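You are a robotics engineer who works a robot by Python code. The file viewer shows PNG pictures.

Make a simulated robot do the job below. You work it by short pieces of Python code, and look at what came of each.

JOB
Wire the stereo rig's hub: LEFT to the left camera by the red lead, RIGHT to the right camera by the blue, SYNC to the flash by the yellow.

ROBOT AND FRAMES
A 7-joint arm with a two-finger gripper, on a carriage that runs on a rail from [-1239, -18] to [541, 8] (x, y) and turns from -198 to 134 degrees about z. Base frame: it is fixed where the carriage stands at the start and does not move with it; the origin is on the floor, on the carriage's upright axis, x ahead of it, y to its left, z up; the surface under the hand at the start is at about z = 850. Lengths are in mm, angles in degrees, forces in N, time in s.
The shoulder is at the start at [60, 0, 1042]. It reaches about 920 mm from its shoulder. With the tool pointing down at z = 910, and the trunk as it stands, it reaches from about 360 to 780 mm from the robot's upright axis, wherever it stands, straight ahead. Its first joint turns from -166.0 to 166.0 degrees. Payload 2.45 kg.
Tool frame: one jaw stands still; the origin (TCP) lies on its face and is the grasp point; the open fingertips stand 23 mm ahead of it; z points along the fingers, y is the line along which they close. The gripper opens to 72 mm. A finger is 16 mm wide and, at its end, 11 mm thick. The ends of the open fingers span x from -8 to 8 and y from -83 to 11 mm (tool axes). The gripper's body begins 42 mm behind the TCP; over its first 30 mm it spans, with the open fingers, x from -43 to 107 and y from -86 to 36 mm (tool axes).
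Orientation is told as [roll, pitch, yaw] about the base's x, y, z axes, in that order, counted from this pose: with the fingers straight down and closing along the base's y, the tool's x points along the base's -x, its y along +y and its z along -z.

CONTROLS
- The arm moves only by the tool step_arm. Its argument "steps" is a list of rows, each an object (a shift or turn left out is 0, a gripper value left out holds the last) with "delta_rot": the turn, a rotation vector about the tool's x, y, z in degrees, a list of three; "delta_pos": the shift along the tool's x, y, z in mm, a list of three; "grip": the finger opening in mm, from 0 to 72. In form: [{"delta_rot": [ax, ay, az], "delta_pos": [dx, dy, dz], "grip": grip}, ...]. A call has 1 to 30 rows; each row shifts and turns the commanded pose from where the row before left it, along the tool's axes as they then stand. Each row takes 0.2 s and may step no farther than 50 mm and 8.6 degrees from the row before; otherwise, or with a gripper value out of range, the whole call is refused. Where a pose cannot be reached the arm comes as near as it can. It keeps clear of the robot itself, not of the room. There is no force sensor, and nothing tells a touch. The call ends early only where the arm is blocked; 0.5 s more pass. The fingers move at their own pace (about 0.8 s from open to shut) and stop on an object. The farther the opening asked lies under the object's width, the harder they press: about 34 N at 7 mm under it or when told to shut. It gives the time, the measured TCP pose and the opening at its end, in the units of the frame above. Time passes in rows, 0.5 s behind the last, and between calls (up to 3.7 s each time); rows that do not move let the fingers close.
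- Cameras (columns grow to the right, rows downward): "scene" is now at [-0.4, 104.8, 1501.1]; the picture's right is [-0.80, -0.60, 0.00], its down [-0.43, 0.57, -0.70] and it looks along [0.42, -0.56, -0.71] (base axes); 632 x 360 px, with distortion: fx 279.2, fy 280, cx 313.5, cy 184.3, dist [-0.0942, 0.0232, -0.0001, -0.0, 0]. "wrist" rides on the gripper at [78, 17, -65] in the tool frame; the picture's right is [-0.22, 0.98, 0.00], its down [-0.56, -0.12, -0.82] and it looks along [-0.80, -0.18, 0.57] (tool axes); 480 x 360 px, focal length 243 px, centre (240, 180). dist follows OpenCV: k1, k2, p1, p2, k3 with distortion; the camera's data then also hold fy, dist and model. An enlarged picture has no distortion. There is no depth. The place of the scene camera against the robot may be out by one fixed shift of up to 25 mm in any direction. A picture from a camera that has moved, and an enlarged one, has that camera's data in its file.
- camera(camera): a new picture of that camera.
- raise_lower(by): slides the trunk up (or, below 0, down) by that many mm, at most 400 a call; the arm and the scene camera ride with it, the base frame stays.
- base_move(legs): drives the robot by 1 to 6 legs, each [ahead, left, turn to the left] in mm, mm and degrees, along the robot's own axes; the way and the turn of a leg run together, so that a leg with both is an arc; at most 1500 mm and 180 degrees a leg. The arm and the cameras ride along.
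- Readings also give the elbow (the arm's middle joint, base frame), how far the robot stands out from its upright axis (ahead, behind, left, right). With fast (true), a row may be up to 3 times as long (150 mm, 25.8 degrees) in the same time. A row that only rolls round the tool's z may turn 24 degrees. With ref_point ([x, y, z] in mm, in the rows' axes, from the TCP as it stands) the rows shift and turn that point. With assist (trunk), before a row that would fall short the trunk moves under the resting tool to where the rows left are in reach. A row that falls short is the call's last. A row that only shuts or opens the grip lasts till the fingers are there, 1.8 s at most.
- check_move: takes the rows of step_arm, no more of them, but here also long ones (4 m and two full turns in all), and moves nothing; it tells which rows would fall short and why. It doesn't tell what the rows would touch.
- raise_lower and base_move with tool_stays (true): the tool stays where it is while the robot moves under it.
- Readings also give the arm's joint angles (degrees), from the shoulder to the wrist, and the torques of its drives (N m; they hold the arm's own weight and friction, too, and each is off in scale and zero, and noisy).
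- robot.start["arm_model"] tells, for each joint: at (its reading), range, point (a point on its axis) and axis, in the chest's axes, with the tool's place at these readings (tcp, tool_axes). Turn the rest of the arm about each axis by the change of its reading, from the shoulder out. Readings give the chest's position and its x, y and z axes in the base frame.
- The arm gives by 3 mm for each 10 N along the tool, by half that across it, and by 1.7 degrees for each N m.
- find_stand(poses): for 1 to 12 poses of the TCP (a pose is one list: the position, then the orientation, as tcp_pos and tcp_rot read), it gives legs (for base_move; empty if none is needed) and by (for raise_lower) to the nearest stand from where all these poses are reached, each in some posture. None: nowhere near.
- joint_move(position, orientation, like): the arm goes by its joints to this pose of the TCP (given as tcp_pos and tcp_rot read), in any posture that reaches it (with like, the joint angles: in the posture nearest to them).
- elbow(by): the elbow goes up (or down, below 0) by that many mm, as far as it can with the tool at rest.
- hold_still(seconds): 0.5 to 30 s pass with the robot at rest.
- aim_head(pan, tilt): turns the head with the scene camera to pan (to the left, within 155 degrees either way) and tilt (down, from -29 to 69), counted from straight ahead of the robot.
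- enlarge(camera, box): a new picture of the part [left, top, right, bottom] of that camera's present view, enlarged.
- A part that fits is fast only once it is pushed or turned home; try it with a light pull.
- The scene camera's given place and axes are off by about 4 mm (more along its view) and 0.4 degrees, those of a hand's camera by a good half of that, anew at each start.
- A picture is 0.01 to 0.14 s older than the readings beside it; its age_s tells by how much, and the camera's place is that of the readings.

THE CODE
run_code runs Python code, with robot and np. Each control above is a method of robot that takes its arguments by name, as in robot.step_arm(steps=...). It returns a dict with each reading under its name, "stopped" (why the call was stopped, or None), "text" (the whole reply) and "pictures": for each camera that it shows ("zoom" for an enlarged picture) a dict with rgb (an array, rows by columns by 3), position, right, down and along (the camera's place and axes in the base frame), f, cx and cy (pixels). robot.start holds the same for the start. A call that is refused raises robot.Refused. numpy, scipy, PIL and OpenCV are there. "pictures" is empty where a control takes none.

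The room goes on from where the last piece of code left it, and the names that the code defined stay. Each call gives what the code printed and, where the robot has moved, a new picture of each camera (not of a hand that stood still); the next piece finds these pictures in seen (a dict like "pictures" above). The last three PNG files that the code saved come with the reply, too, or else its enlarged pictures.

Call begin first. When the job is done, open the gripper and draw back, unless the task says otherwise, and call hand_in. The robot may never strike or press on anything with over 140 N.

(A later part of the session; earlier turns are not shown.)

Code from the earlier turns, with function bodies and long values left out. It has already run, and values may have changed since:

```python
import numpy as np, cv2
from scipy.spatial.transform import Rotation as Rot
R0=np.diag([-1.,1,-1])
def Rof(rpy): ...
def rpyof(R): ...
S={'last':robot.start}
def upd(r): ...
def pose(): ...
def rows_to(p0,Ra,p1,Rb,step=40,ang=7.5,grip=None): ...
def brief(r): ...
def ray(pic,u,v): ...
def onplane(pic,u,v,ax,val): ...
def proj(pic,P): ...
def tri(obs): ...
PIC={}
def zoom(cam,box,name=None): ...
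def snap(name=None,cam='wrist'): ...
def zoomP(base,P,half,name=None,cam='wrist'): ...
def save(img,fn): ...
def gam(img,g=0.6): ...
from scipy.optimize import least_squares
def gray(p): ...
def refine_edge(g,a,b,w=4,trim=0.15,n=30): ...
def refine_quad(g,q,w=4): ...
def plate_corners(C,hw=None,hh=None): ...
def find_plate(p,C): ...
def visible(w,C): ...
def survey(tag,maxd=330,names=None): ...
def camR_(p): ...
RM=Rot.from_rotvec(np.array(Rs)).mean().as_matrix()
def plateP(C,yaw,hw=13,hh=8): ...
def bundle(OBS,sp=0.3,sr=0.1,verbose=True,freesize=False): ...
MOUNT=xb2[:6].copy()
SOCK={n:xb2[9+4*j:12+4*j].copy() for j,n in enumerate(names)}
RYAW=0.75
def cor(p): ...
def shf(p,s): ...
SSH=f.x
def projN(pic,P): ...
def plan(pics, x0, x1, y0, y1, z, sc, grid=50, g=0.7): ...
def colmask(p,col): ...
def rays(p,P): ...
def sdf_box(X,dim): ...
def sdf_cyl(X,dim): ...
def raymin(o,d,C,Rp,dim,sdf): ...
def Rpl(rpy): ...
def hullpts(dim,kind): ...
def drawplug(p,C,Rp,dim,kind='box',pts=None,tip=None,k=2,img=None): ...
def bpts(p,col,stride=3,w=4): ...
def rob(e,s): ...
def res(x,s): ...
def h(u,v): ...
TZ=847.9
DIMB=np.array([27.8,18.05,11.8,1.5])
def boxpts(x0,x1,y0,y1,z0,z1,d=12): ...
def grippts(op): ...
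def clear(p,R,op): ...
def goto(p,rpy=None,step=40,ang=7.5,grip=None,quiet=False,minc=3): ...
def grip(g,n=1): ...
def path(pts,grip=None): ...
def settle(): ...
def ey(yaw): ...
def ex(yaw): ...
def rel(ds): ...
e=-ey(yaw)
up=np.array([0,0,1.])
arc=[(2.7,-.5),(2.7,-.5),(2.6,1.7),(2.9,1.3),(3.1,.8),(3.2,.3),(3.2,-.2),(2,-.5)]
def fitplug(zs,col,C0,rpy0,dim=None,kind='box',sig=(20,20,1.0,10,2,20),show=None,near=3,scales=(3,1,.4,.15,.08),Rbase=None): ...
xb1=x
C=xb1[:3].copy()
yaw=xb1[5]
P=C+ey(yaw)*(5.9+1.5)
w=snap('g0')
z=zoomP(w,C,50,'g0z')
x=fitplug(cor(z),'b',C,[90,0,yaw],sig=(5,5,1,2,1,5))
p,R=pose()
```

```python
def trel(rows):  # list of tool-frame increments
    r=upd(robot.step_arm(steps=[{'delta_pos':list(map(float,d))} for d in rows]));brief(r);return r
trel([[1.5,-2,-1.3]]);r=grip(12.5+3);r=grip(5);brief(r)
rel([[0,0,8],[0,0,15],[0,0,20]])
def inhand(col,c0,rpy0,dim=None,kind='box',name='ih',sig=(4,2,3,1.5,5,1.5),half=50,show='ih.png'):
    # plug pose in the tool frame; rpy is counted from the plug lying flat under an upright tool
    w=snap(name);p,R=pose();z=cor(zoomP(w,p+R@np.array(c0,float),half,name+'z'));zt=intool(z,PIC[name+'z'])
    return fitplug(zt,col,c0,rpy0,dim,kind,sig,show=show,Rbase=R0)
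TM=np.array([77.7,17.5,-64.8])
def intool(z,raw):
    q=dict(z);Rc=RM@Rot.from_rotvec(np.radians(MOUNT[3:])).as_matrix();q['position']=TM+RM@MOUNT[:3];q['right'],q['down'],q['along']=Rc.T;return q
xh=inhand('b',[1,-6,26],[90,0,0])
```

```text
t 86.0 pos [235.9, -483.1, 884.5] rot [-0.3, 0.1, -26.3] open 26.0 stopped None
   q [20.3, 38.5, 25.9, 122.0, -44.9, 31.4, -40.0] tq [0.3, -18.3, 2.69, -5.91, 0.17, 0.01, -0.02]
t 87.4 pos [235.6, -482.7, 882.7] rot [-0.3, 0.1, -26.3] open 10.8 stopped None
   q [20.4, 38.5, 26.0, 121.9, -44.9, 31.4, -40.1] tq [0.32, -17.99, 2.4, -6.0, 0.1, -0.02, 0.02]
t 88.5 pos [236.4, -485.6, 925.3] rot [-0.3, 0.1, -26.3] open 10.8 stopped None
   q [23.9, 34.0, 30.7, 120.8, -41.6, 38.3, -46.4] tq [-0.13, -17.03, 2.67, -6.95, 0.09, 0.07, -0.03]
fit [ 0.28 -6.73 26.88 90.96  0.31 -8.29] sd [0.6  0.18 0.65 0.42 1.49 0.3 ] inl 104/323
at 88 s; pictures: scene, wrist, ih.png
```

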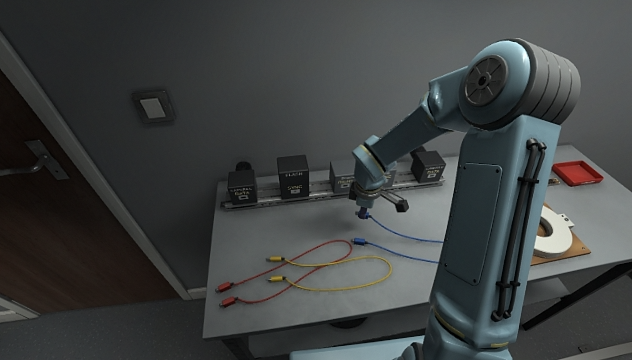

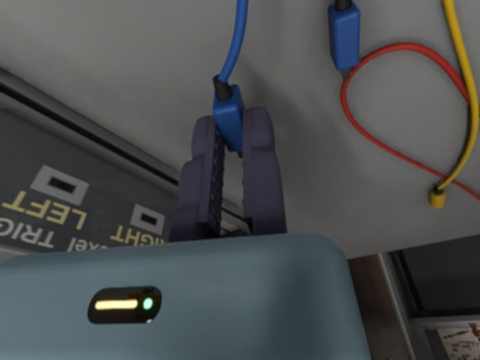

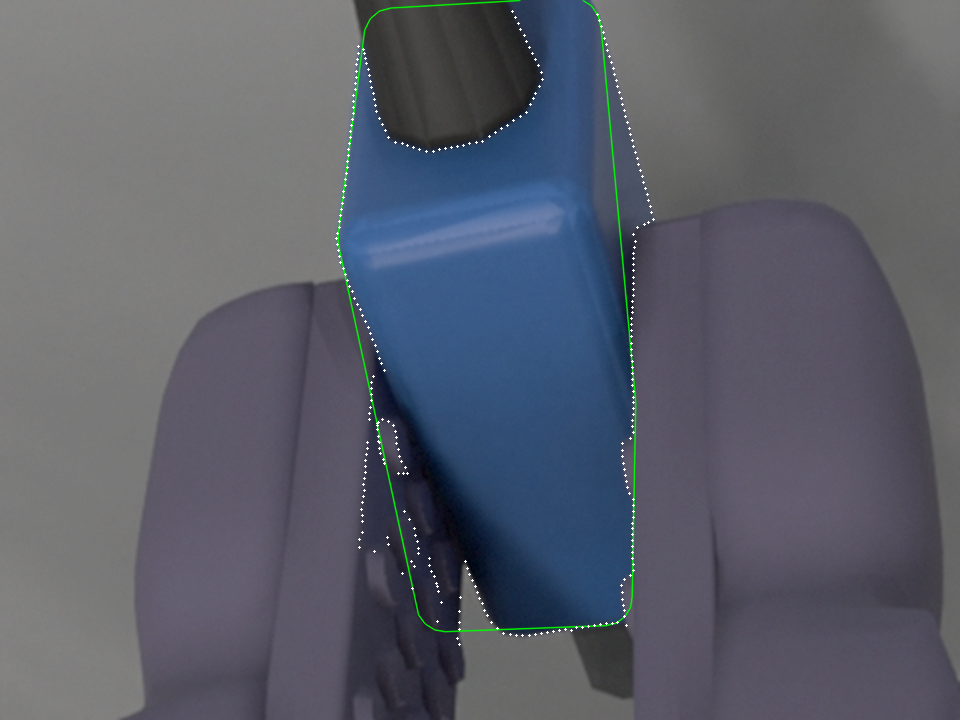

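```python
_cm=colmask
def colmask(p,col):
    if col!='b': return _cm(p,col)
    a=cv2.GaussianBlur(p['rgb'].astype(np.float32),(0,0),1.0)+3;R_,G_,B_=a[...,0],a[...,1],a[...,2];s=R_+G_+B_
    m=((B_-R_)/s>0.085)&((B_-G_)/s>0.035)&((G_-R_)/s>0.02)
    return cv2.morphologyEx(m.astype(np.uint8),cv2.MORPH_OPEN,np.ones((3,3)))
FPOLY=np.array([(240.8,109.3),(258,106),(270,108),(292,240),(244,240),(240.8,150)],np.float32)
_bp=bpts
def bpts(p,col,stride=3,w=4):
    P=_bp(p,col,stride,w)
    if len(P)==0 or p['rgb'].shape[1]!=480: return P
    B=np.c_[(P[:,0]-p['cx'])/p['f']*243.3+239.5,(P[:,1]-p['cy'])/p['f']*243.3+179.5]
    return P[[cv2.pointPolygonTest(FPOLY,(float(u),float(v)),True)<-0.3 for u,v in B]]
zt=intool(cor(PIC['ihz']),None);xh=fitplug(zt,'b',[1,-6,26],[90,0,0],sig=(4,2,3,1.5,5,1.5),show='ih.png',Rbase=R0,near=.7,scales=(.6,.3,.15,.08))
# filtered commanded pose
S['cmd']=pose()
def meas(): r=S['last'];return np.array(r['tcp_pos'],float),Rof(r['tcp_rot'])
def cmd(): return S['cmd'][0].copy(),S['cmd'][1].copy()
def do(rows,quiet=False,a=0.3):
    for i in range(0,len(rows),30):
        rs=rows[i:i+30];r=upd(robot.step_arm(steps=rs));p,R=cmd()
        for row in rs:
            p=p+R@np.array(row.get('delta_pos',[0,0,0.]));R=R@Rot.from_rotvec(np.radians(row.get('delta_rot',[0,0,0.]))).as_matrix()
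        pm,Rm=meas();dv=Rot.from_matrix(R.T@Rm).as_rotvec();err=pm-p
        if r['stopped']: print('STOPPED',r['text']);S['cmd']=(pm,Rm);return r
        S['cmd']=(p+a*err,R@Rot.from_rotvec(a*dv).as_matrix())
    if not quiet: brief(r);print('   err',err,np.degrees(dv))
    return r
def goto(p,rpy=None,step=40,ang=7.5,grip=None,quiet=False,minc=3):
    p0,Ra=cmd();Rb=Ra if rpy is None else (Rof(rpy) if np.ndim(rpy)==1 else rpy);p=np.array(p,float)
    op=max(S['last']['opening'],grip or 0);rv=Rot.from_matrix(Ra.T@Rb).as_rotvec()
    c=min((clear(p0+(p-p0)*f,Ra@Rot.from_rotvec(rv*f).as_matrix(),op) for f in np.linspace(0.1,1,14)),key=lambda t:t[0])
    if c[0]<minc: raise RuntimeError('clearance %s'%(c,))
    return do(rows_to(p0,Ra,p,Rb,step,ang,grip),quiet)
def rel(ds,quiet=False,a=0.3): R=cmd()[1];return do([{'delta_pos':(R.T@np.array(d,float)).tolist()} for d in ds],quiet,a)
def trel(ds,quiet=False): return do([{'delta_pos':list(map(float,d))} for d in ds],quiet)
def check(p,rpy):
    p0,Ra=cmd();Rb=Rof(rpy) if np.ndim(rpy)==1 else rpy
    print(robot.check_move(steps=rows_to(p0,Ra,np.array(p,float),Rb,100,15))['text'])
goto([150,-520,935],[0,0,-70],step=25);goto([20,-520,925],[0,0,-110],step=25)
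check([20,-520,880],[-50,0,-100]);print(Rof([-50,0,-100]))
```

```text
fit [ 1.33 -4.61 25.57 90.32  0.28  0.5 ] sd [0.39 0.11 0.42 0.38 0.91 0.34] inl 120/164
t 90.1 pos [147.7, -516.9, 934.7] rot [0.5, -0.2, -70.1] open 10.8 stopped None
   q [27.7, 35.5, 22.5, 111.0, -32.0, 43.7, -26.3] tq [0.03, -19.3, 1.5, -7.23, -0.02, -0.07, 0.06]
   err [-2.3  3.1 -0.3] [-0.5 -0.2  0.1]
t 91.7 pos [19.4, -520.5, 925.9] rot [0.3, 0.0, -110.0] open 10.8 stopped None
   q [32.9, 39.6, 11.7, 101.4, -23.3, 46.7, -10.0] tq [0.16, -21.42, 0.46, -7.73, -0.03, -0.03, 0.07]
   err [-0.6 -0.5  0.9] [-0.3  0.  -0. ]
every row is in reach
[[ 0.17  0.63 -0.75]
 [ 0.98 -0.11  0.13]
 [ 0.   -0.77 -0.64]]
at 92 s; pictures: scene, wrist, ih.png
```

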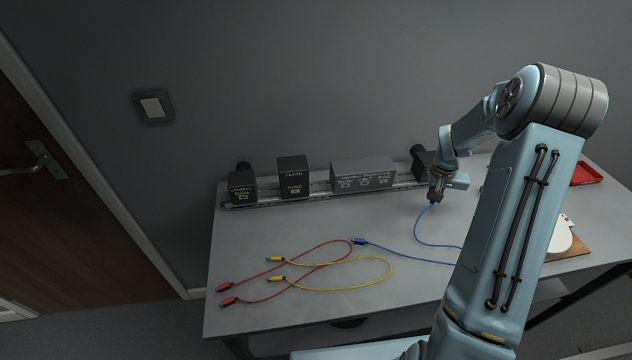

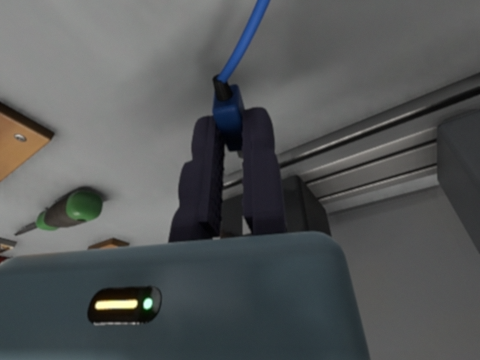

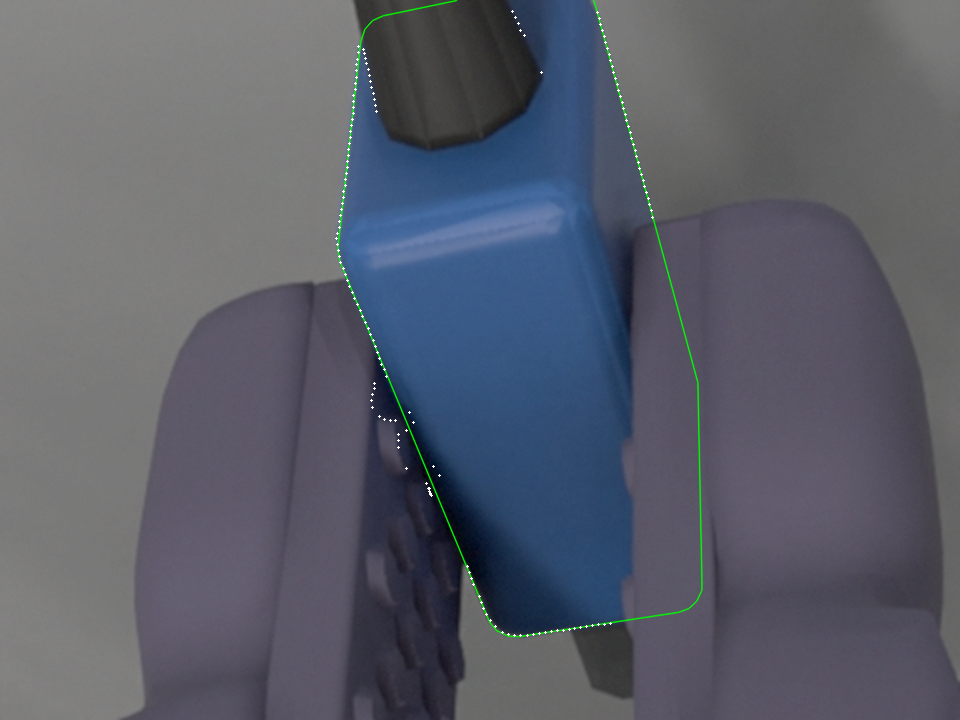

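```python
goto([20,-515,905],[-50,0,-95],step=20,ang=6)
goto([20,-515,878],step=8)
w=snap('k0');s=snap('k0s','scene');zoom('scene',[395,170,475,215])
```

```text
t 93.9 pos [20.2, -514.1, 905.7] rot [-49.8, 0.3, -94.9] open 10.8 stopped None
   q [-13.1, 49.7, -31.2, 111.0, -66.4, 37.3, 36.6] tq [0.79, -20.61, -5.48, -5.77, -0.2, 0.48, -0.04]
   err [0.2 0.9 0.7] [-0.2   0.12 -0.29]
t 95.2 pos [19.0, -517.1, 877.0] rot [-49.8, 0.3, -94.9] open 10.8 stopped None
   q [-13.0, 53.6, -31.2, 110.1, -66.7, 34.9, 40.4] tq [-0.13, -20.85, -5.68, -5.8, -0.17, 0.53, 0.04]
   err [-1.  -2.1 -1. ] [-0.14  0.08 -0.21]
at 95 s; pictures: scene, wrist, 172_zoom.png
```

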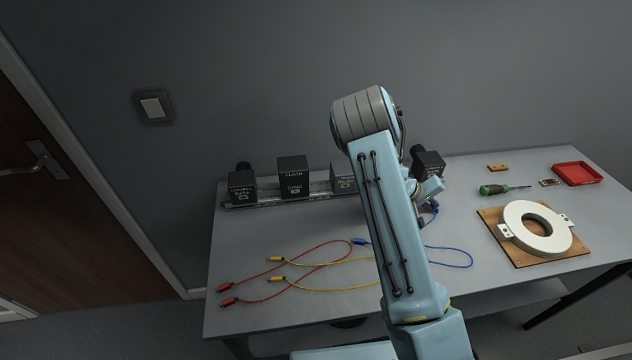

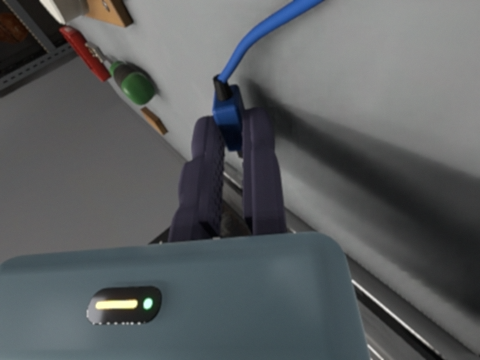

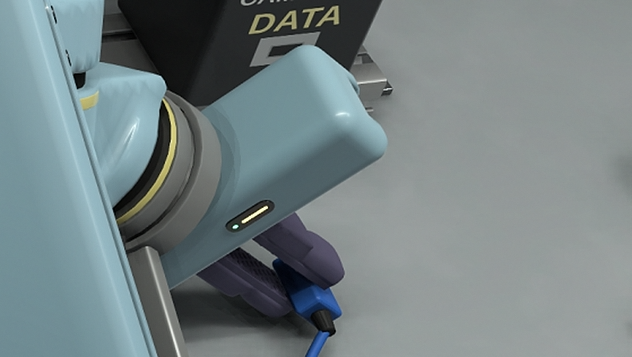

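```python
goto([20,-515,872],step=3);r=grip(30);settle()
w=snap('k1');zoom('wrist',[180,60,300,150]);zoom('scene',[410,185,460,215])
```

```text
t 95.7 pos [19.9, -513.9, 874.1] rot [-50.0, 0.1, -95.0] open 10.8 stopped None
   q [-13.3, 54.1, -31.5, 110.3, -66.9, 34.4, 41.5] tq [-0.22, -18.48, -4.1, -5.13, 0.04, 0.13, 0.02]
   err [-0.1  1.1  2.1] [0.1  0.   0.07]
at 97 s; pictures: scene, wrist, 178_zoom.png, 179_zoom.png
```

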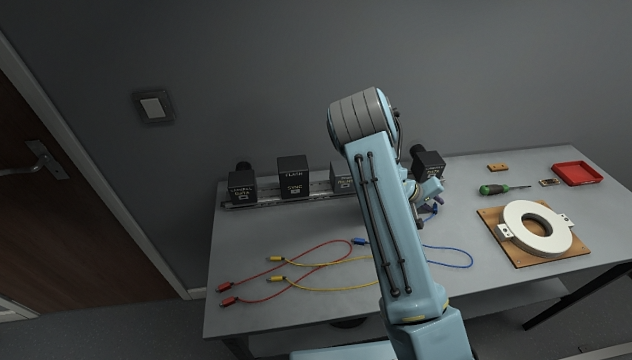

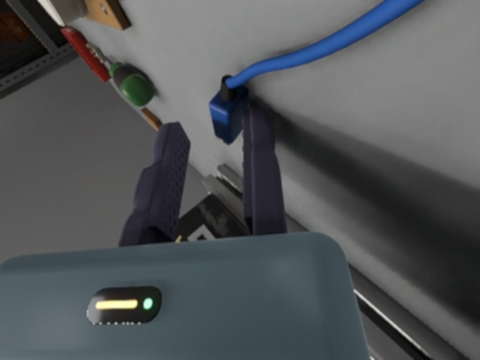

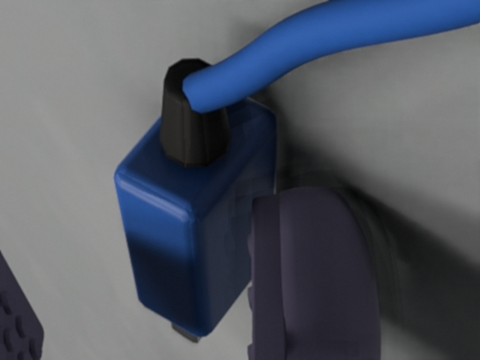

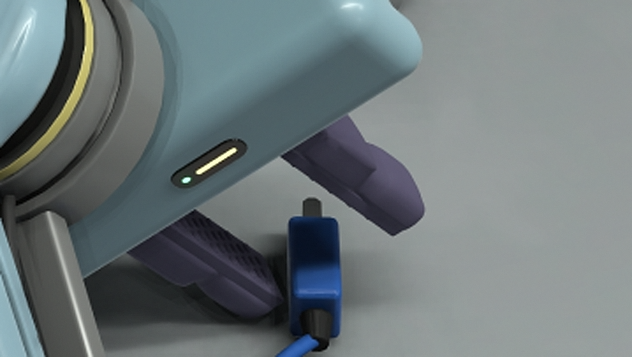

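```python
trel([[0,0,-3]],quiet=True);rel([[3,0,3],[8,0,10],[10,0,25]],quiet=True)
goto([60,-480,960],[0,0,-90],quiet=True)
goto([400,-400,990],[0,0,-120],quiet=True)
goto([625,-300,925],[0,0,-160]);settle()
w=snap('r1');z=zoomP(w,[605,-335,858],100,'r1z')
```

```text
t 104.8 pos [625.8, -298.1, 924.7] rot [0.1, -0.3, -160.2] open 29.9 stopped None
   q [-59.0, 31.6, 0.3, 118.3, -9.9, 35.1, 118.9] tq [0.35, -18.0, 0.22, -6.63, 0.31, 0.08, -0.02]
   err [ 0.8  1.9 -0.3] [-0.1 -0.3  0.2]
at 105 s; pictures: scene, wrist, 188_zoom.png
```

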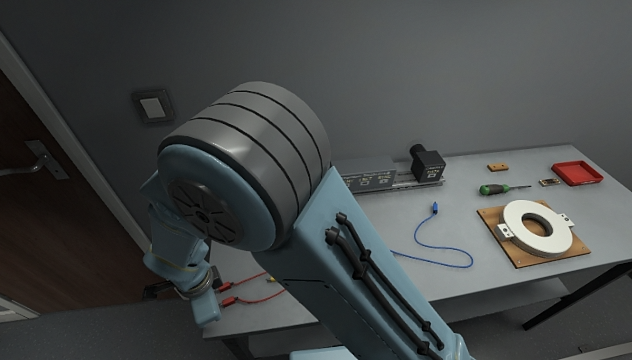

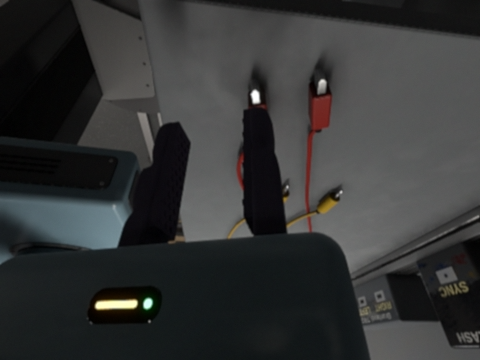

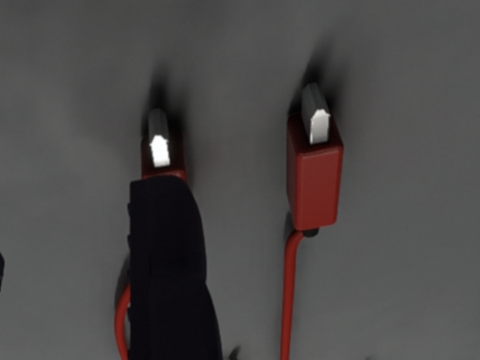

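```python
z=zoomP(w,[611,-350,858],42,'r1a')
C0=onplane(cor(PIC['r1z']),316,180,2,863);C0[2]=858;print(C0)
xr1=fitplug(cor(z),'r',C0,[90,0,20],sig=(10,10,1.5,2,1,10),show='f.png')
```

```text
[ 610.86 -352.79  858.  ]
fit [ 609.39 -353.3   857.26   89.96   -0.01   19.88] sd [0.38 0.25 0.49 0.28 0.73 0.19] inl 203/307
at 105 s; pictures: f.png
```

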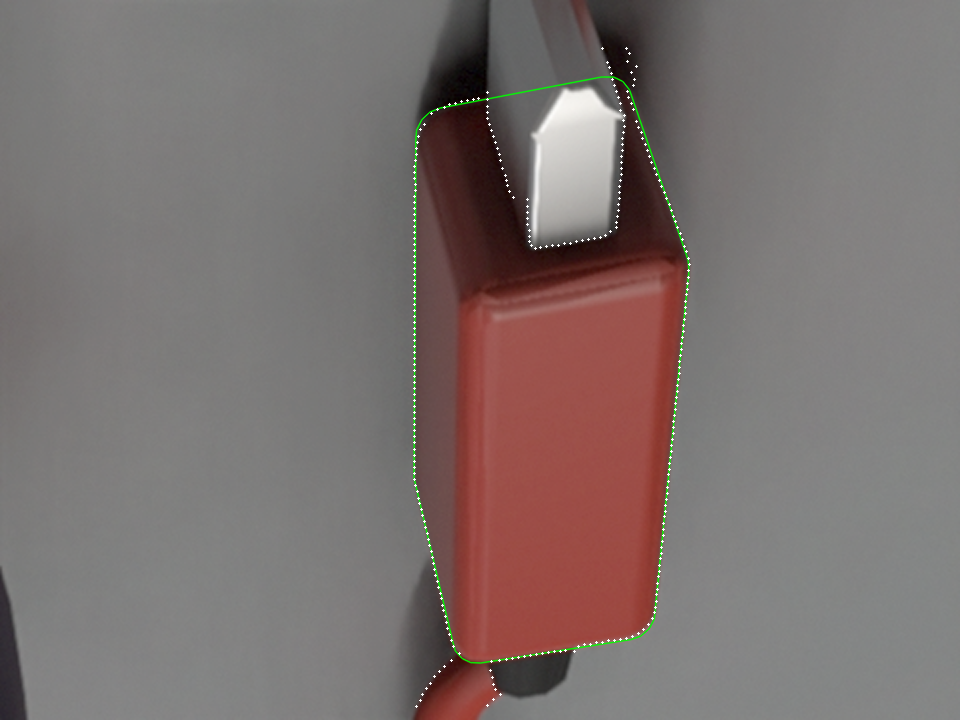

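```python
TZ=848.2
def straddle(x,col,flip,want,op,hover=22,rpy=(90,0),dim=None,kind='box',pitch=0):
    # want: plug centre in the tool frame
    C=x[:3];yaw=x[5]+(-180 if flip else 0);R=Rof([0,pitch,yaw]);want=np.array(want,float)
    P=C-R@want;goto(P+[0,0,hover],R,grip=op,quiet=True);goto(P+[0,0,1],R,step=8,quiet=True)
    w=snap('g');z=zoomP(w,C,50,'gz');xx=fitplug(cor(z),col,C,x[3:6],dim,kind,sig=(3,3,1,2,1,3),near=1,show='g.png')
    c=(xx[:3]-PIC['gz']['position'])@camR_(PIC['gz'])@RM.T+TM;print('in tool',c,'yaw err',xx[5]-x[5]);return c,xx
c,xx=straddle(xr1,'r',True,[0,-6.8,28],22)
```

```text
fit [ 609.99 -351.49  856.98   89.76   -0.04   19.93] sd [0.53 0.05 0.53 0.51 0.7  0.31] inl 109/171
in tool [-0.41 -6.96 28.71] yaw err 0.04497391838164333
at 107 s; pictures: scene, wrist, g.png
```

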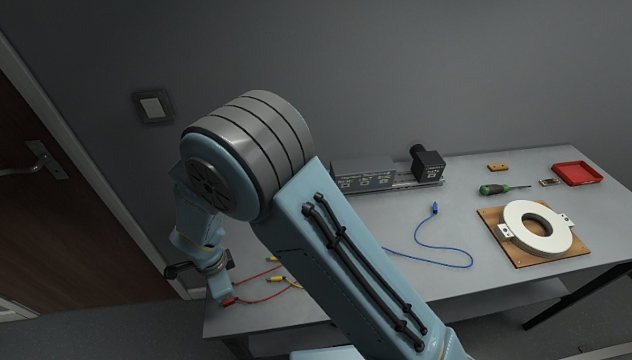

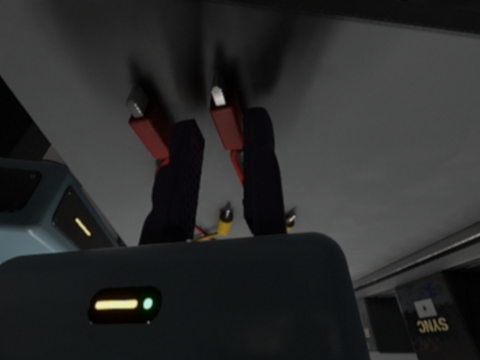

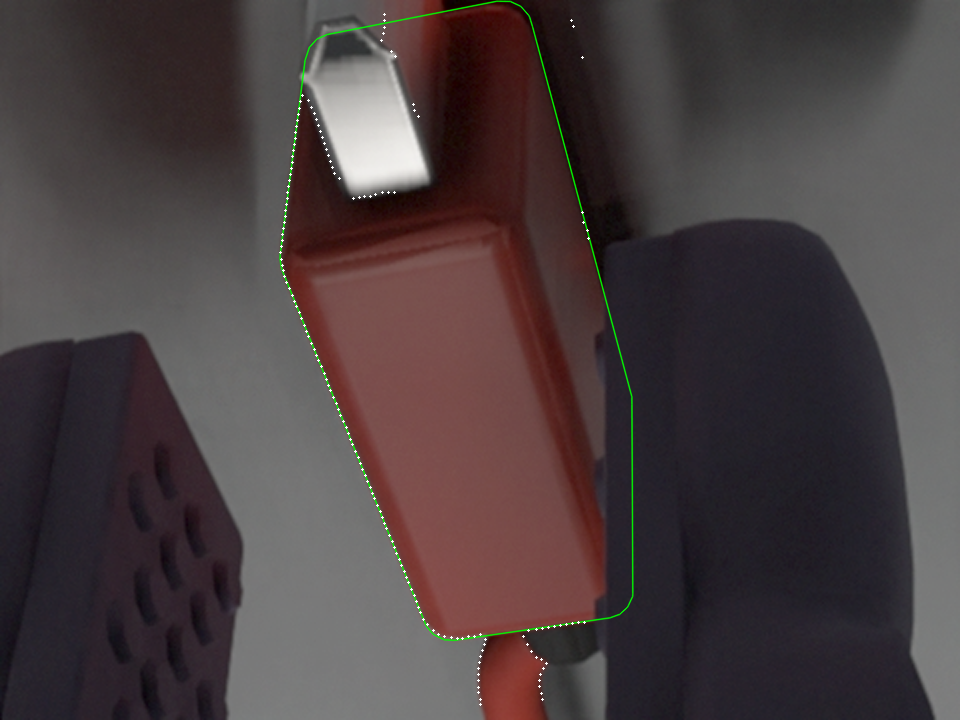

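```python
trel([[-.4,-1.3,.7]],quiet=True);grip(15);r=grip(5);brief(r)
rel([[0,0,5],[0,0,10]],quiet=True)
def inhand(col,c0,rpy0,dim=None,kind='box',name='ih',sig=(4,1.5,3,1.5,5,1.5),half=50,show='ih.png',near=1):
    w=snap(name);p,R=pose();z=cor(zoomP(w,p+R@np.array(c0,float),half,name+'z'));zt=intool(z,None)
    return fitplug(zt,col,c0,rpy0,dim,kind,sig,show=show,Rbase=R0,near=near,scales=(1,.4,.15,.08))
xh=inhand('r',[0,-4.8,28],[90,0,180])
check([600,-360,885],[-52,0,-160])
```

```text
t 109.0 pos [610.6, -357.6, 886.3] rot [0.2, 0.2, -160.0] open 10.9 stopped None
   q [-51.1, 38.1, 1.3, 114.6, -9.8, 31.5, 113.0] tq [-0.05, -19.66, -0.53, -6.23, 0.14, 0.05, 0.07]
fit [ -0.18  -4.57  28.16  89.14  -0.34 180.55] sd [0.4  0.12 0.47 0.47 1.1  0.35] inl 77/183
every row is in reach
at 110 s; pictures: scene, wrist, ih.png
```

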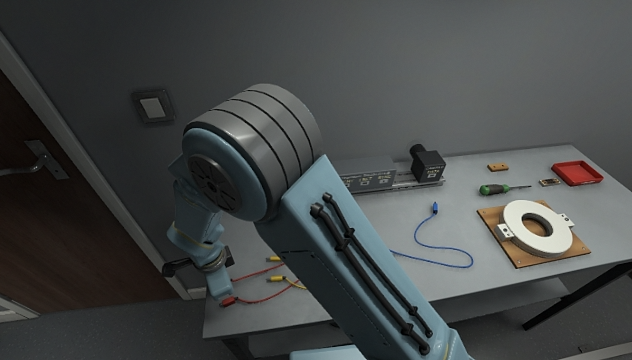

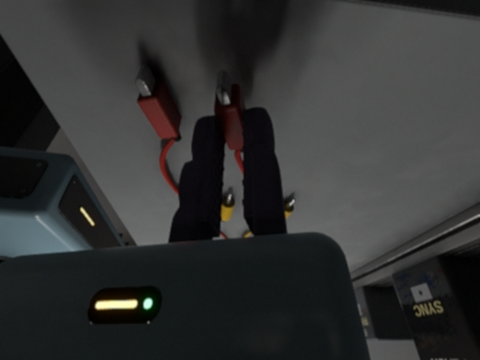

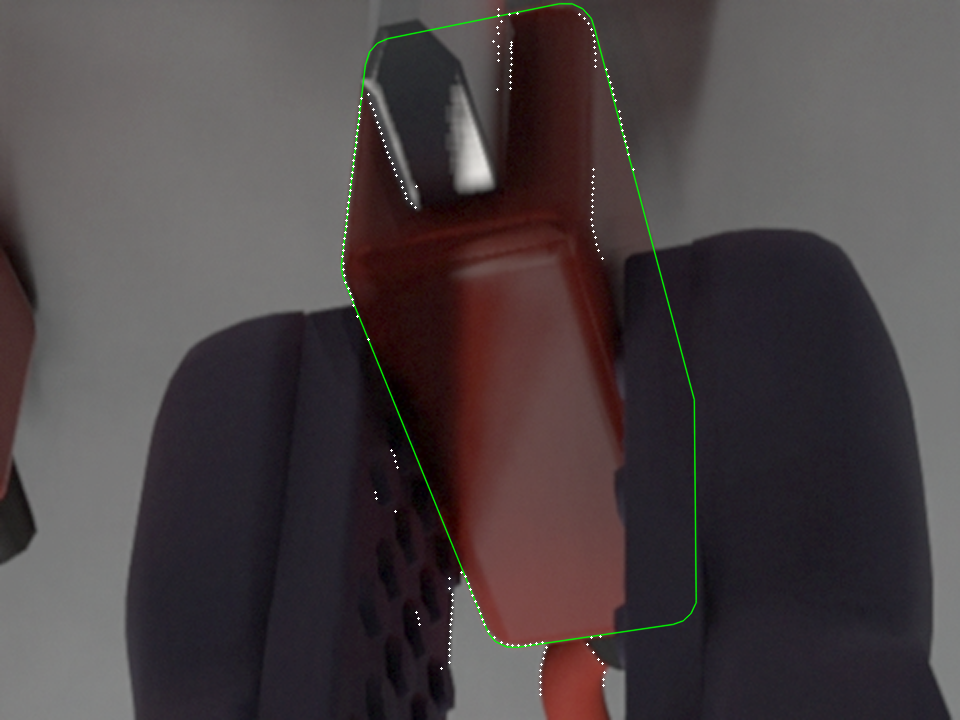

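```python
goto([605,-365,893],[-52,0,-160],step=20,ang=6)
goto([605,-365,877],step=6)
w=snap('k2');zoom('wrist',[180,50,300,140])
```

```text
t 112.1 pos [605.3, -364.8, 893.9] rot [-52.1, -0.1, -160.3] open 10.9 stopped None
   q [-36.5, 57.5, 13.1, 84.1, -24.0, 105.7, 78.3] tq [0.52, -24.0, 1.62, -6.6, 0.58, 0.84, 0.04]
   err [0.3 0.2 0.9] [0.1  0.18 0.26]
t 113.0 pos [603.6, -364.9, 877.4] rot [-52.0, -0.2, -160.2] open 10.9 stopped None
   q [-36.7, 59.2, 12.7, 83.8, -23.3, 103.8, 78.6] tq [0.15, -24.94, 1.74, -6.49, 0.58, 0.81, 0.06]
   err [-1.4  0.1  0.4] [-0.03 -0.02  0.2 ]
at 113 s; pictures: scene, wrist, 207_zoom.png
```

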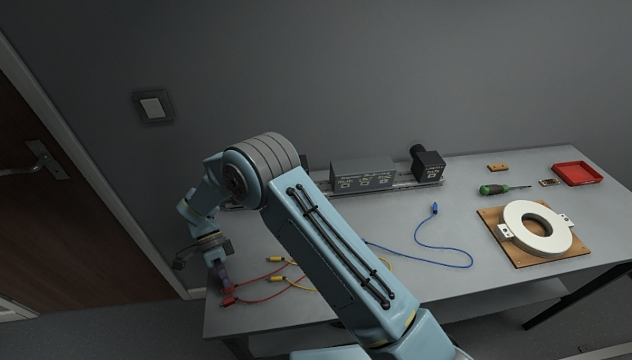

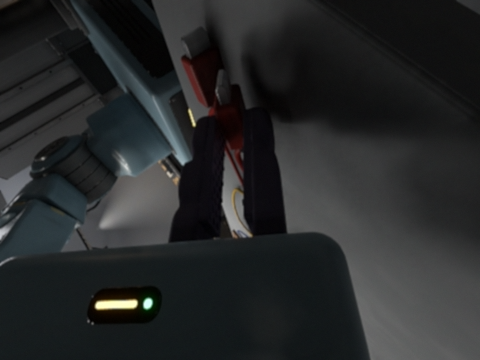

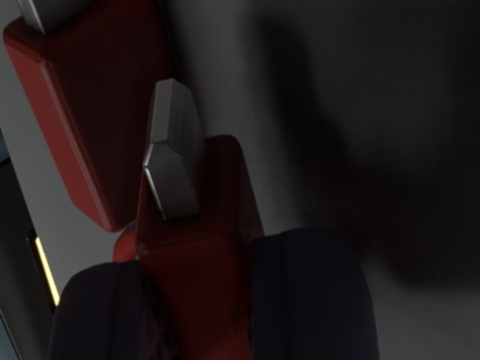

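```python
goto([605,-365,873],step=2);r=grip(15);settle();brief(S['last'])
w=snap('k3');zoom('wrist',[180,50,300,140]);zoom('scene',[195,265,275,310])
```

```text
t 113.9 pos [605.0, -365.1, 873.3] rot [-52.0, -0.1, -160.2] open 10.9 stopped None
   q [-36.7, 59.5, 12.6, 83.8, -23.1, 103.3, 78.7] tq [0.19, -24.25, 1.73, -6.9, 0.52, 0.87, 0.01]
   err [ 0.  -0.1  0.3] [-0.02  0.05  0.06]
t 115.2 pos [605.0, -365.5, 873.4] rot [-52.0, -0.1, -160.2] open 14.7 stopped None
   q [-36.7, 59.6, 12.6, 83.7, -23.2, 103.4, 78.7] tq [0.24, -24.35, 1.8, -6.73, 0.52, 0.9, 0.01]
at 115 s; pictures: scene, wrist, 213_zoom.png, 214_zoom.png
```

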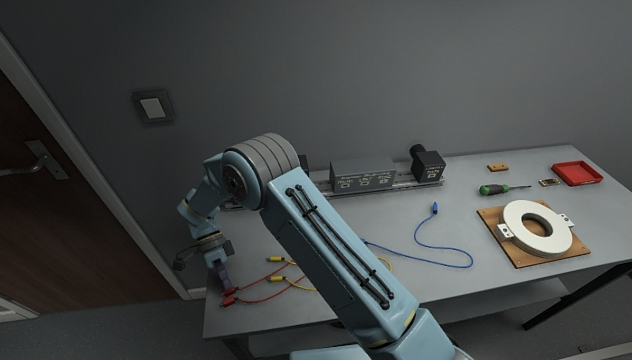

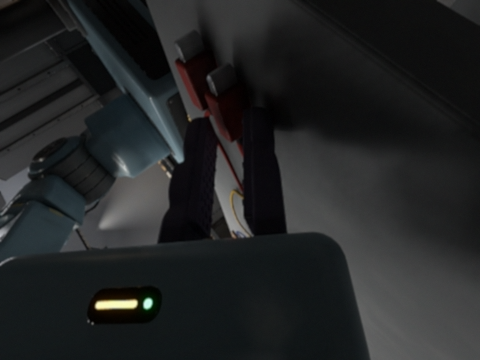

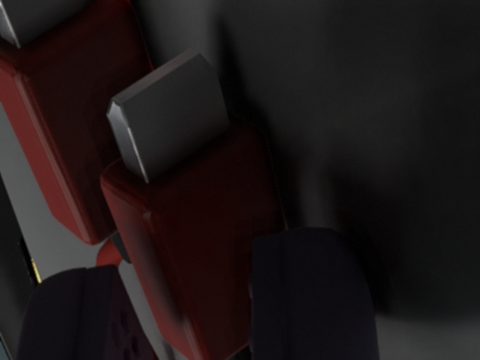

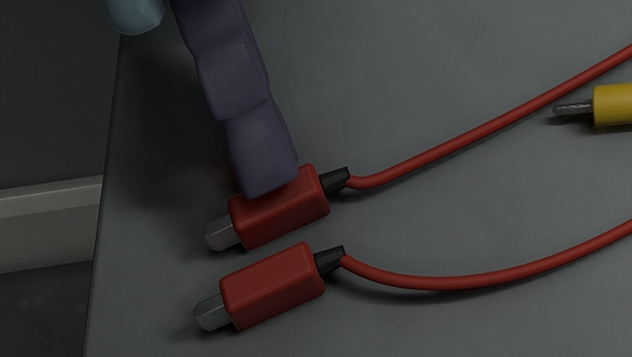

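```python
grip(24);trel([[0,0,-4],[0,0,-8]],quiet=True);rel([[0,-3,10],[0,0,25],[0,0,30]],quiet=True)
goto([560,-380,1000],[0,0,-110],quiet=True)
AM=robot.start['arm_model']
def fk(q,chest=None):
    r=S['last'];cp=np.array(r['chest position']) if chest is None else chest[0];cR=np.array(r['chest axes']).T if chest is None else chest[1]
    R=cR.copy();t=cp.copy();pts=[];axs=[]
    for i in range(7):
        a=np.array(AM['axis'][i]);a=a/np.linalg.norm(a);p=np.array(AM['point'][i])
        pts.append(t+R@p);axs.append(R@a)
        Ri=Rot.from_rotvec(a*np.radians(q[i]-AM['at'][i])).as_matrix();t=t+R@(p-Ri@p);R=R@Ri
    return np.array(pts),np.array(axs),t+R@np.array(AM['tcp']),R@np.array(AM['tool_axes']).T
r=goto([480,-400,1020],[-90,0,-62]);pts,axs,tp,tR=fk(r['joint angles']);print(tp,rpyof(tR));print(pts,axs)
print(Rof([-90,0,-62]))
```

```text
t 123.2 pos [480.8, -400.1, 1020.9] rot [-89.9, 0.2, -61.6] open 23.9 stopped None
   q [-65.2, 44.2, -8.9, 115.1, -100.6, 116.1, 29.7] tq [0.48, -18.83, -2.49, -5.33, -0.3, 0.52, 0.04]
   err [ 0.8 -0.1  0.9] [-0.1 -0.4 -0.2]
[ 479.43 -401.17 1018.83] [-90.05   0.11 -61.56]
[[ 257.09  -56.89  872.62]
 [ 257.07  -56.84 1041.02]
 [ 332.44  -95.72 1128.31]
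 [ 529.86 -204.31 1305.73]
 [ 585.6  -252.24 1223.15]
 [ 639.11 -314.71 1018.67]
 [ 577.56 -348.04 1018.74]] [[ 0.   -0.   -1.  ]
 [ 0.46  0.89 -0.  ]
 [ 0.62 -0.32  0.72]
 [ 0.55  0.83 -0.11]
 [ 0.24 -0.28 -0.93]
 [-0.65  0.14 -0.75]
 [-0.88 -0.48  0.  ]]
[[-0.47  0.   -0.88]
 [ 0.88  0.   -0.47]
 [ 0.   -1.   -0.  ]]
at 123 s; pictures: scene, wrist
```

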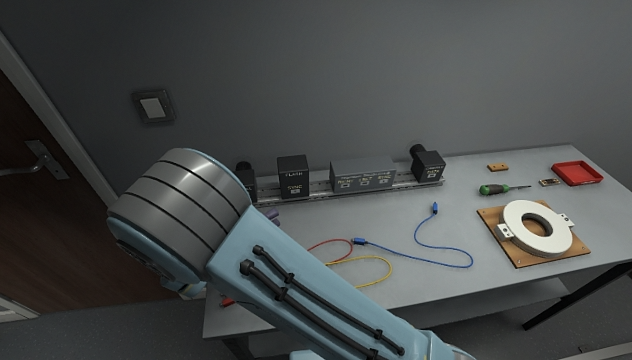

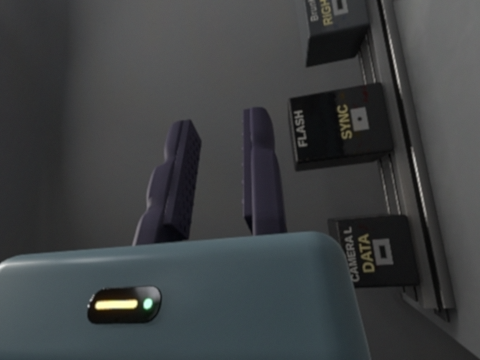

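```python
goto([300,-450,1050],[-45,0,-62],quiet=True);r=goto([60,-450,1050],[0,0,-90]);settle()
def armview(name,half=70):
    s=snap(name,'scene');q=S['last']['joint angles'];pts,axs,tp,tR=fk(q);sh=shf(s,SSH);W=pts[5]
    u,v=proj(sh,W+tR[:,2]*40);z=shf(zoom('scene',[u-half,v-half*.57,u+half,v+half*.57]),SSH)
    k=2;im=cv2.resize(gam(z['rgb'],.8),None,fx=k,fy=k,interpolation=cv2.INTER_CUBIC)
    def px(P): a=(proj(z,P)+.5)*k;return(int(a[0]),int(a[1]))
    for a,col,rg in((axs[4],(255,0,0),range(-160,1,20)),(axs[5],(0,255,0),range(-100,101,20)),(axs[6],(255,255,0),range(0,181,20))):
        for d in rg: cv2.circle(im,px(W+a*d),3,col,-1);cv2.putText(im,str(d),px(W+a*d),0,.4,col,1)
    print('mm per px',np.linalg.norm(W-z['position'])/z['f']/k,'axes vs view',[round(float(a@(W-z['position'])/np.linalg.norm(W-z['position'])),2) for a in axs[4:]])
    save(im,name+'.png');return z,pts,axs
AV={};AV[0]=armview('arm0',95)
```

```text
t 127.0 pos [60.2, -450.2, 1048.7] rot [0.0, -0.2, -89.9] open 23.9 stopped None
   q [23.9, 19.3, -0.2, 111.4, -15.0, 57.4, -42.2] tq [0.51, -15.77, -0.15, -8.54, 0.09, -0.09, 0.0]
   err [ 0.2 -0.2 -1.3] [-0.  -0.2 -0.1]
mm per px 0.3726822481235917 axes vs view [0.94, 0.23, 0.44]
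at 127 s; pictures: scene, wrist, arm0.png
```

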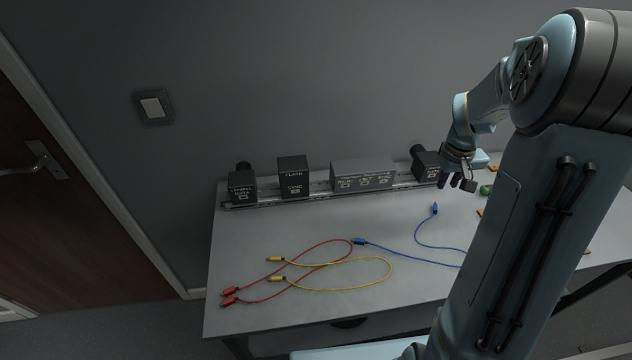

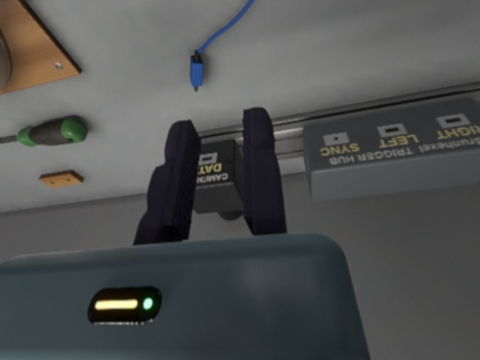

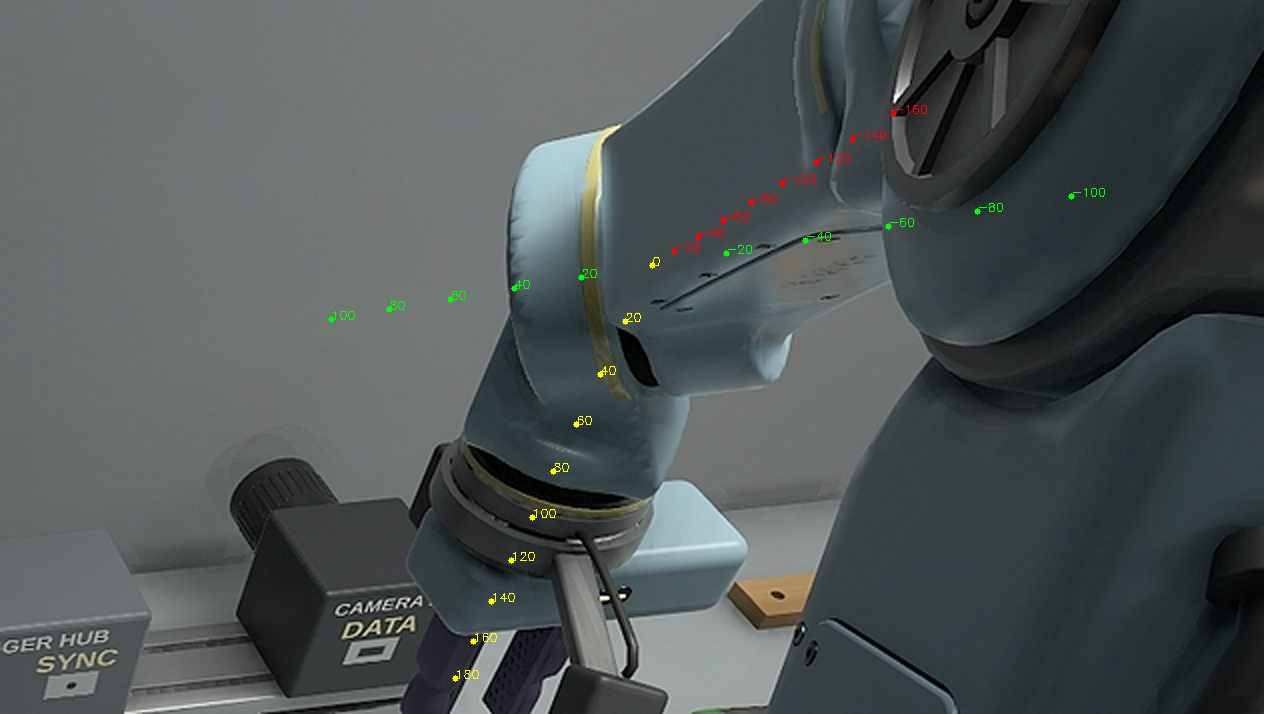

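```python
TH=28.
def Rins(th=TH): return Rpl([0,0,-90+RYAW])@Rpl([-90,0,0])@Rpl([0,-th,0])@R0
def cylpts(c,a,d0,d1,r):
    u=np.cross(a,[0.1,0.2,1]);u/=np.linalg.norm(u);v=np.cross(a,u);t=np.linspace(0,6.283,24,endpoint=False)
    return np.concatenate([c+a*d+r*(np.outer(np.cos(t),u)+np.outer(np.sin(t),v)) for d in np.linspace(d0,d1,4)])
def armpts(q,chest=None):
    pts,axs,tp,tR=fk(q,chest);W=pts[5]
    return dict(j6=cylpts(W,axs[5],-25,36,41),fl=cylpts(W,axs[6],30,115,41),fore=cylpts(W,axs[4],-300,-30,48)),pts,axs
def ik(P,R,q0,chest,fix3=None):
    lo=np.array(AM['range'])[:,0];hi=np.array(AM['range'])[:,1]
    def f(q):
        _,_,tp,tR=fk(q,chest);return np.r_[tp-P,np.degrees(Rot.from_matrix(tR.T@R).as_rotvec())*3,(q[2]-fix3) if fix3 is not None else (q-q0)*1e-3]
    s=least_squares(f,np.clip(q0,lo+1,hi-1),bounds=(lo,hi));return s.x,s.cost
cR=np.array(S['last']['chest axes']).T
R=Rins()
for n in ['L','camR','camL']:
  P=SOCK[n]+[0,21,0]-R@[0,-4.6,18]
  for cx,cz in[(260,1041),(400,1041),(530,1041),(530,950),(100,1041)]:
    out=[]
    for sgn in(1,-1):
      for q3 in(-60,-30,0,30,60):
        q,c=ik(P,R,np.array([-20,50,q3,100,-80*sgn,80*sgn,30.]),(np.array([cx,6,cz]),cR),q3)
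        if c<1:
            A,pts,axs=armpts(q,(np.array([cx,6,cz]),cR));out.append('%+d/%d:%.0f'%(sgn,q3,min(v[:,2].min() for v in A.values())-TZ))
    print(n,cx,cz,' '.join(out))
```

```text
L 260 1041 +1/-60:9 +1/-30:7 +1/0:4 -1/-60:18 -1/-30:10 -1/0:7 -1/30:4
L 400 1041 +1/-60:13 +1/-30:11 +1/0:5 -1/-60:5 -1/-30:6 -1/0:6 -1/30:6
L 530 1041 +1/-60:11 +1/-30:13 -1/-60:4 -1/-30:5 -1/0:7 -1/30:10 -1/60:16
L 530 950 +1/-60:13 +1/-30:10 +1/0:5 -1/-60:4 -1/-30:8 -1/0:10 -1/30:14 -1/60:16
L 100 1041 +1/-60:4 +1/-30:4 +1/0:4 +1/30:7 -1/-60:11 -1/-30:18 -1/0:9 -1/30:4
camR 260 1041 +1/-60:11 +1/-30:12 +1/0:5 -1/-60:4 -1/-30:6 -1/0:7 -1/30:8 -1/60:13
camR 400 1041 +1/-60:11 +1/-30:14 -1/-60:4 -1/-30:6 -1/0:9 -1/30:15 -1/60:12
camR 530 1041 +1/-60:11 -1/-60:4 -1/-30:6 -1/0:12 -1/30:15 -1/60:11
camR 530 950 -1/-60:4 -1/-30:8 -1/0:15 -1/30:14 -1/60:11
camR 100 1041 +1/-60:17 +1/-30:9 +1/0:5 -1/-60:10 -1/-30:8 -1/0:6 -1/30:5
camL 260 1041 +1/-60:7 +1/-30:7 +1/0:7 -1/-30:14 -1/0:14
camL 400 1041 +1/-60:5 +1/-30:4 +1/0:5 +1/30:8 -1/-60:11 -1/-30:16 -1/0:11 -1/30:4
camL 530 1041 +1/-60:4 +1/-30:5 +1/0:4 -1/-60:12 -1/-30:14 -1/0:8 -1/30:4
camL 530 950 +1/-60:4 +1/-30:4 +1/0:4 +1/30:7 -1/-60:13 -1/-30:17 -1/0:11 -1/30:6
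camL 100 1041
at 127 s; pictures: none, as the robot has not moved
```

```python
def look(C,yaw,col,rpy,dim=None,kind='box',off=(0,-30,55),sig=(10,10,1.5,2,1,15),half=48,pitch=0,near=3):
    R=Rof([0,pitch,yaw]);C=np.array(C,float);goto(C-R@np.array(off,float)+[0,0,25],R,quiet=True);goto(C-R@np.array(off,float),R,quiet=True)
    w=snap('lk');z=zoomP(w,C,half,'lkz');return fitplug(cor(z),col,C,rpy,dim,kind,sig=sig,show='lk.png',near=near)
goto([200,-440,980],[0,0,-40],quiet=True)
xb2_=look([254,-434,857],-19,'b',[90,0,-19],off=(-10,-25,52))
```

```text
fit [ 254.57 -432.73  856.41   89.67   -0.01  -18.83] sd [0.23 0.22 0.38 0.31 0.62 0.25] inl 188/275
at 131 s; pictures: scene, wrist, lk.png
```

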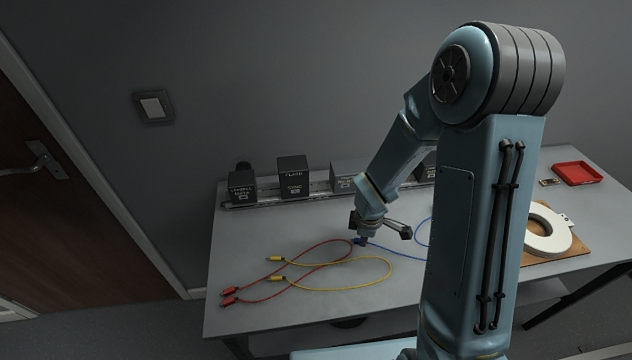

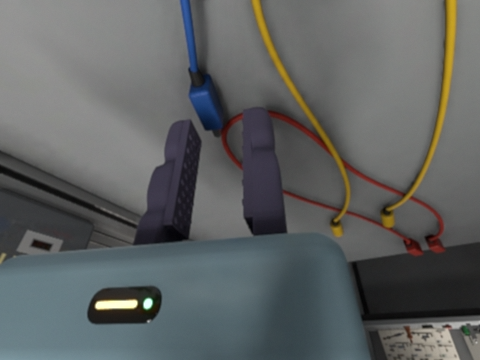

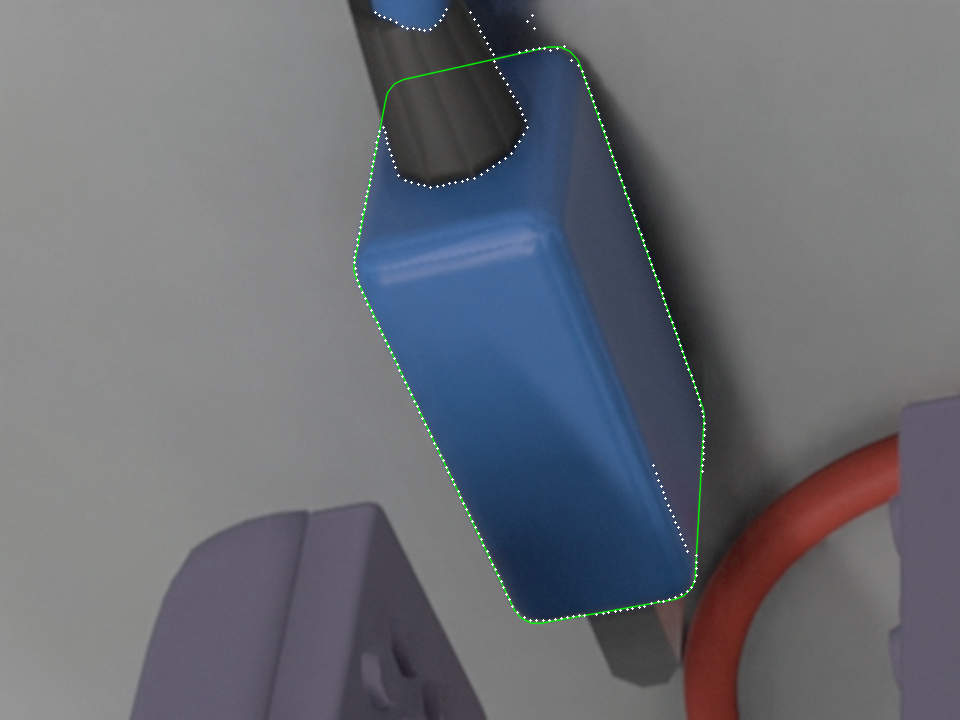

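```python
c,xx=straddle(xb2_,'b',False,[-2,-6.8,21],24)
trel([[c[0]+2,c[1]+5.6,c[2]-21]],quiet=True);grip(15);r=grip(5);brief(r)
zg=cmd()[0][2]
rel([[0,0,8],[0,0,15],[0,0,20]],quiet=True)
goto([180,-500,925],[0,0,-60],step=25,quiet=True);goto([100,-530,910],[0,0,-90],step=20,quiet=True)
goto([100,-535,zg+0.5],step=8);grip(24);rel([[1.5,0,0],[0,0,10],[0,0,30],[0,15,30]],quiet=True)
goto([-60,-420,1050],[0,0,-90])
```

```text
fit [ 254.89 -432.09  857.56   90.39    0.08  -19.23] sd [0.29 0.2  0.34 0.39 0.65 0.29] inl 152/217
in tool [-1.02 -6.84 20.4 ] yaw err -0.39715374974511164
t 134.9 pos [253.6, -427.4, 878.1] rot [0.0, 0.1, -18.7] open 10.7 stopped None
   q [6.3, 32.9, 10.2, 132.6, -25.4, 18.4, -56.2] tq [0.31, -16.32, 0.48, -5.21, 0.12, -0.01, 0.0]
t 140.1 pos [99.6, -534.0, 878.3] rot [-0.3, 0.3, -90.0] open 10.7 stopped None
   q [14.2, 42.4, -1.9, 106.0, -7.6, 36.8, -29.2] tq [0.76, -19.9, -0.52, -6.87, 0.14, -0.16, 0.04]
   err [-0.4   1.   -0.64] [ 0.21  0.24 -0.  ]
t 143.5 pos [-59.5, -419.0, 1049.3] rot [0.4, 0.0, -89.8] open 23.9 stopped None
   q [36.3, 24.2, -3.4, 103.0, -14.8, 62.1, -60.0] tq [0.18, -16.98, -0.95, -8.68, -0.06, -0.13, 0.05]
   err [ 0.5  1.  -0.7] [-0.4  0.  -0.2]
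at 143 s; pictures: scene, wrist, g.png
```

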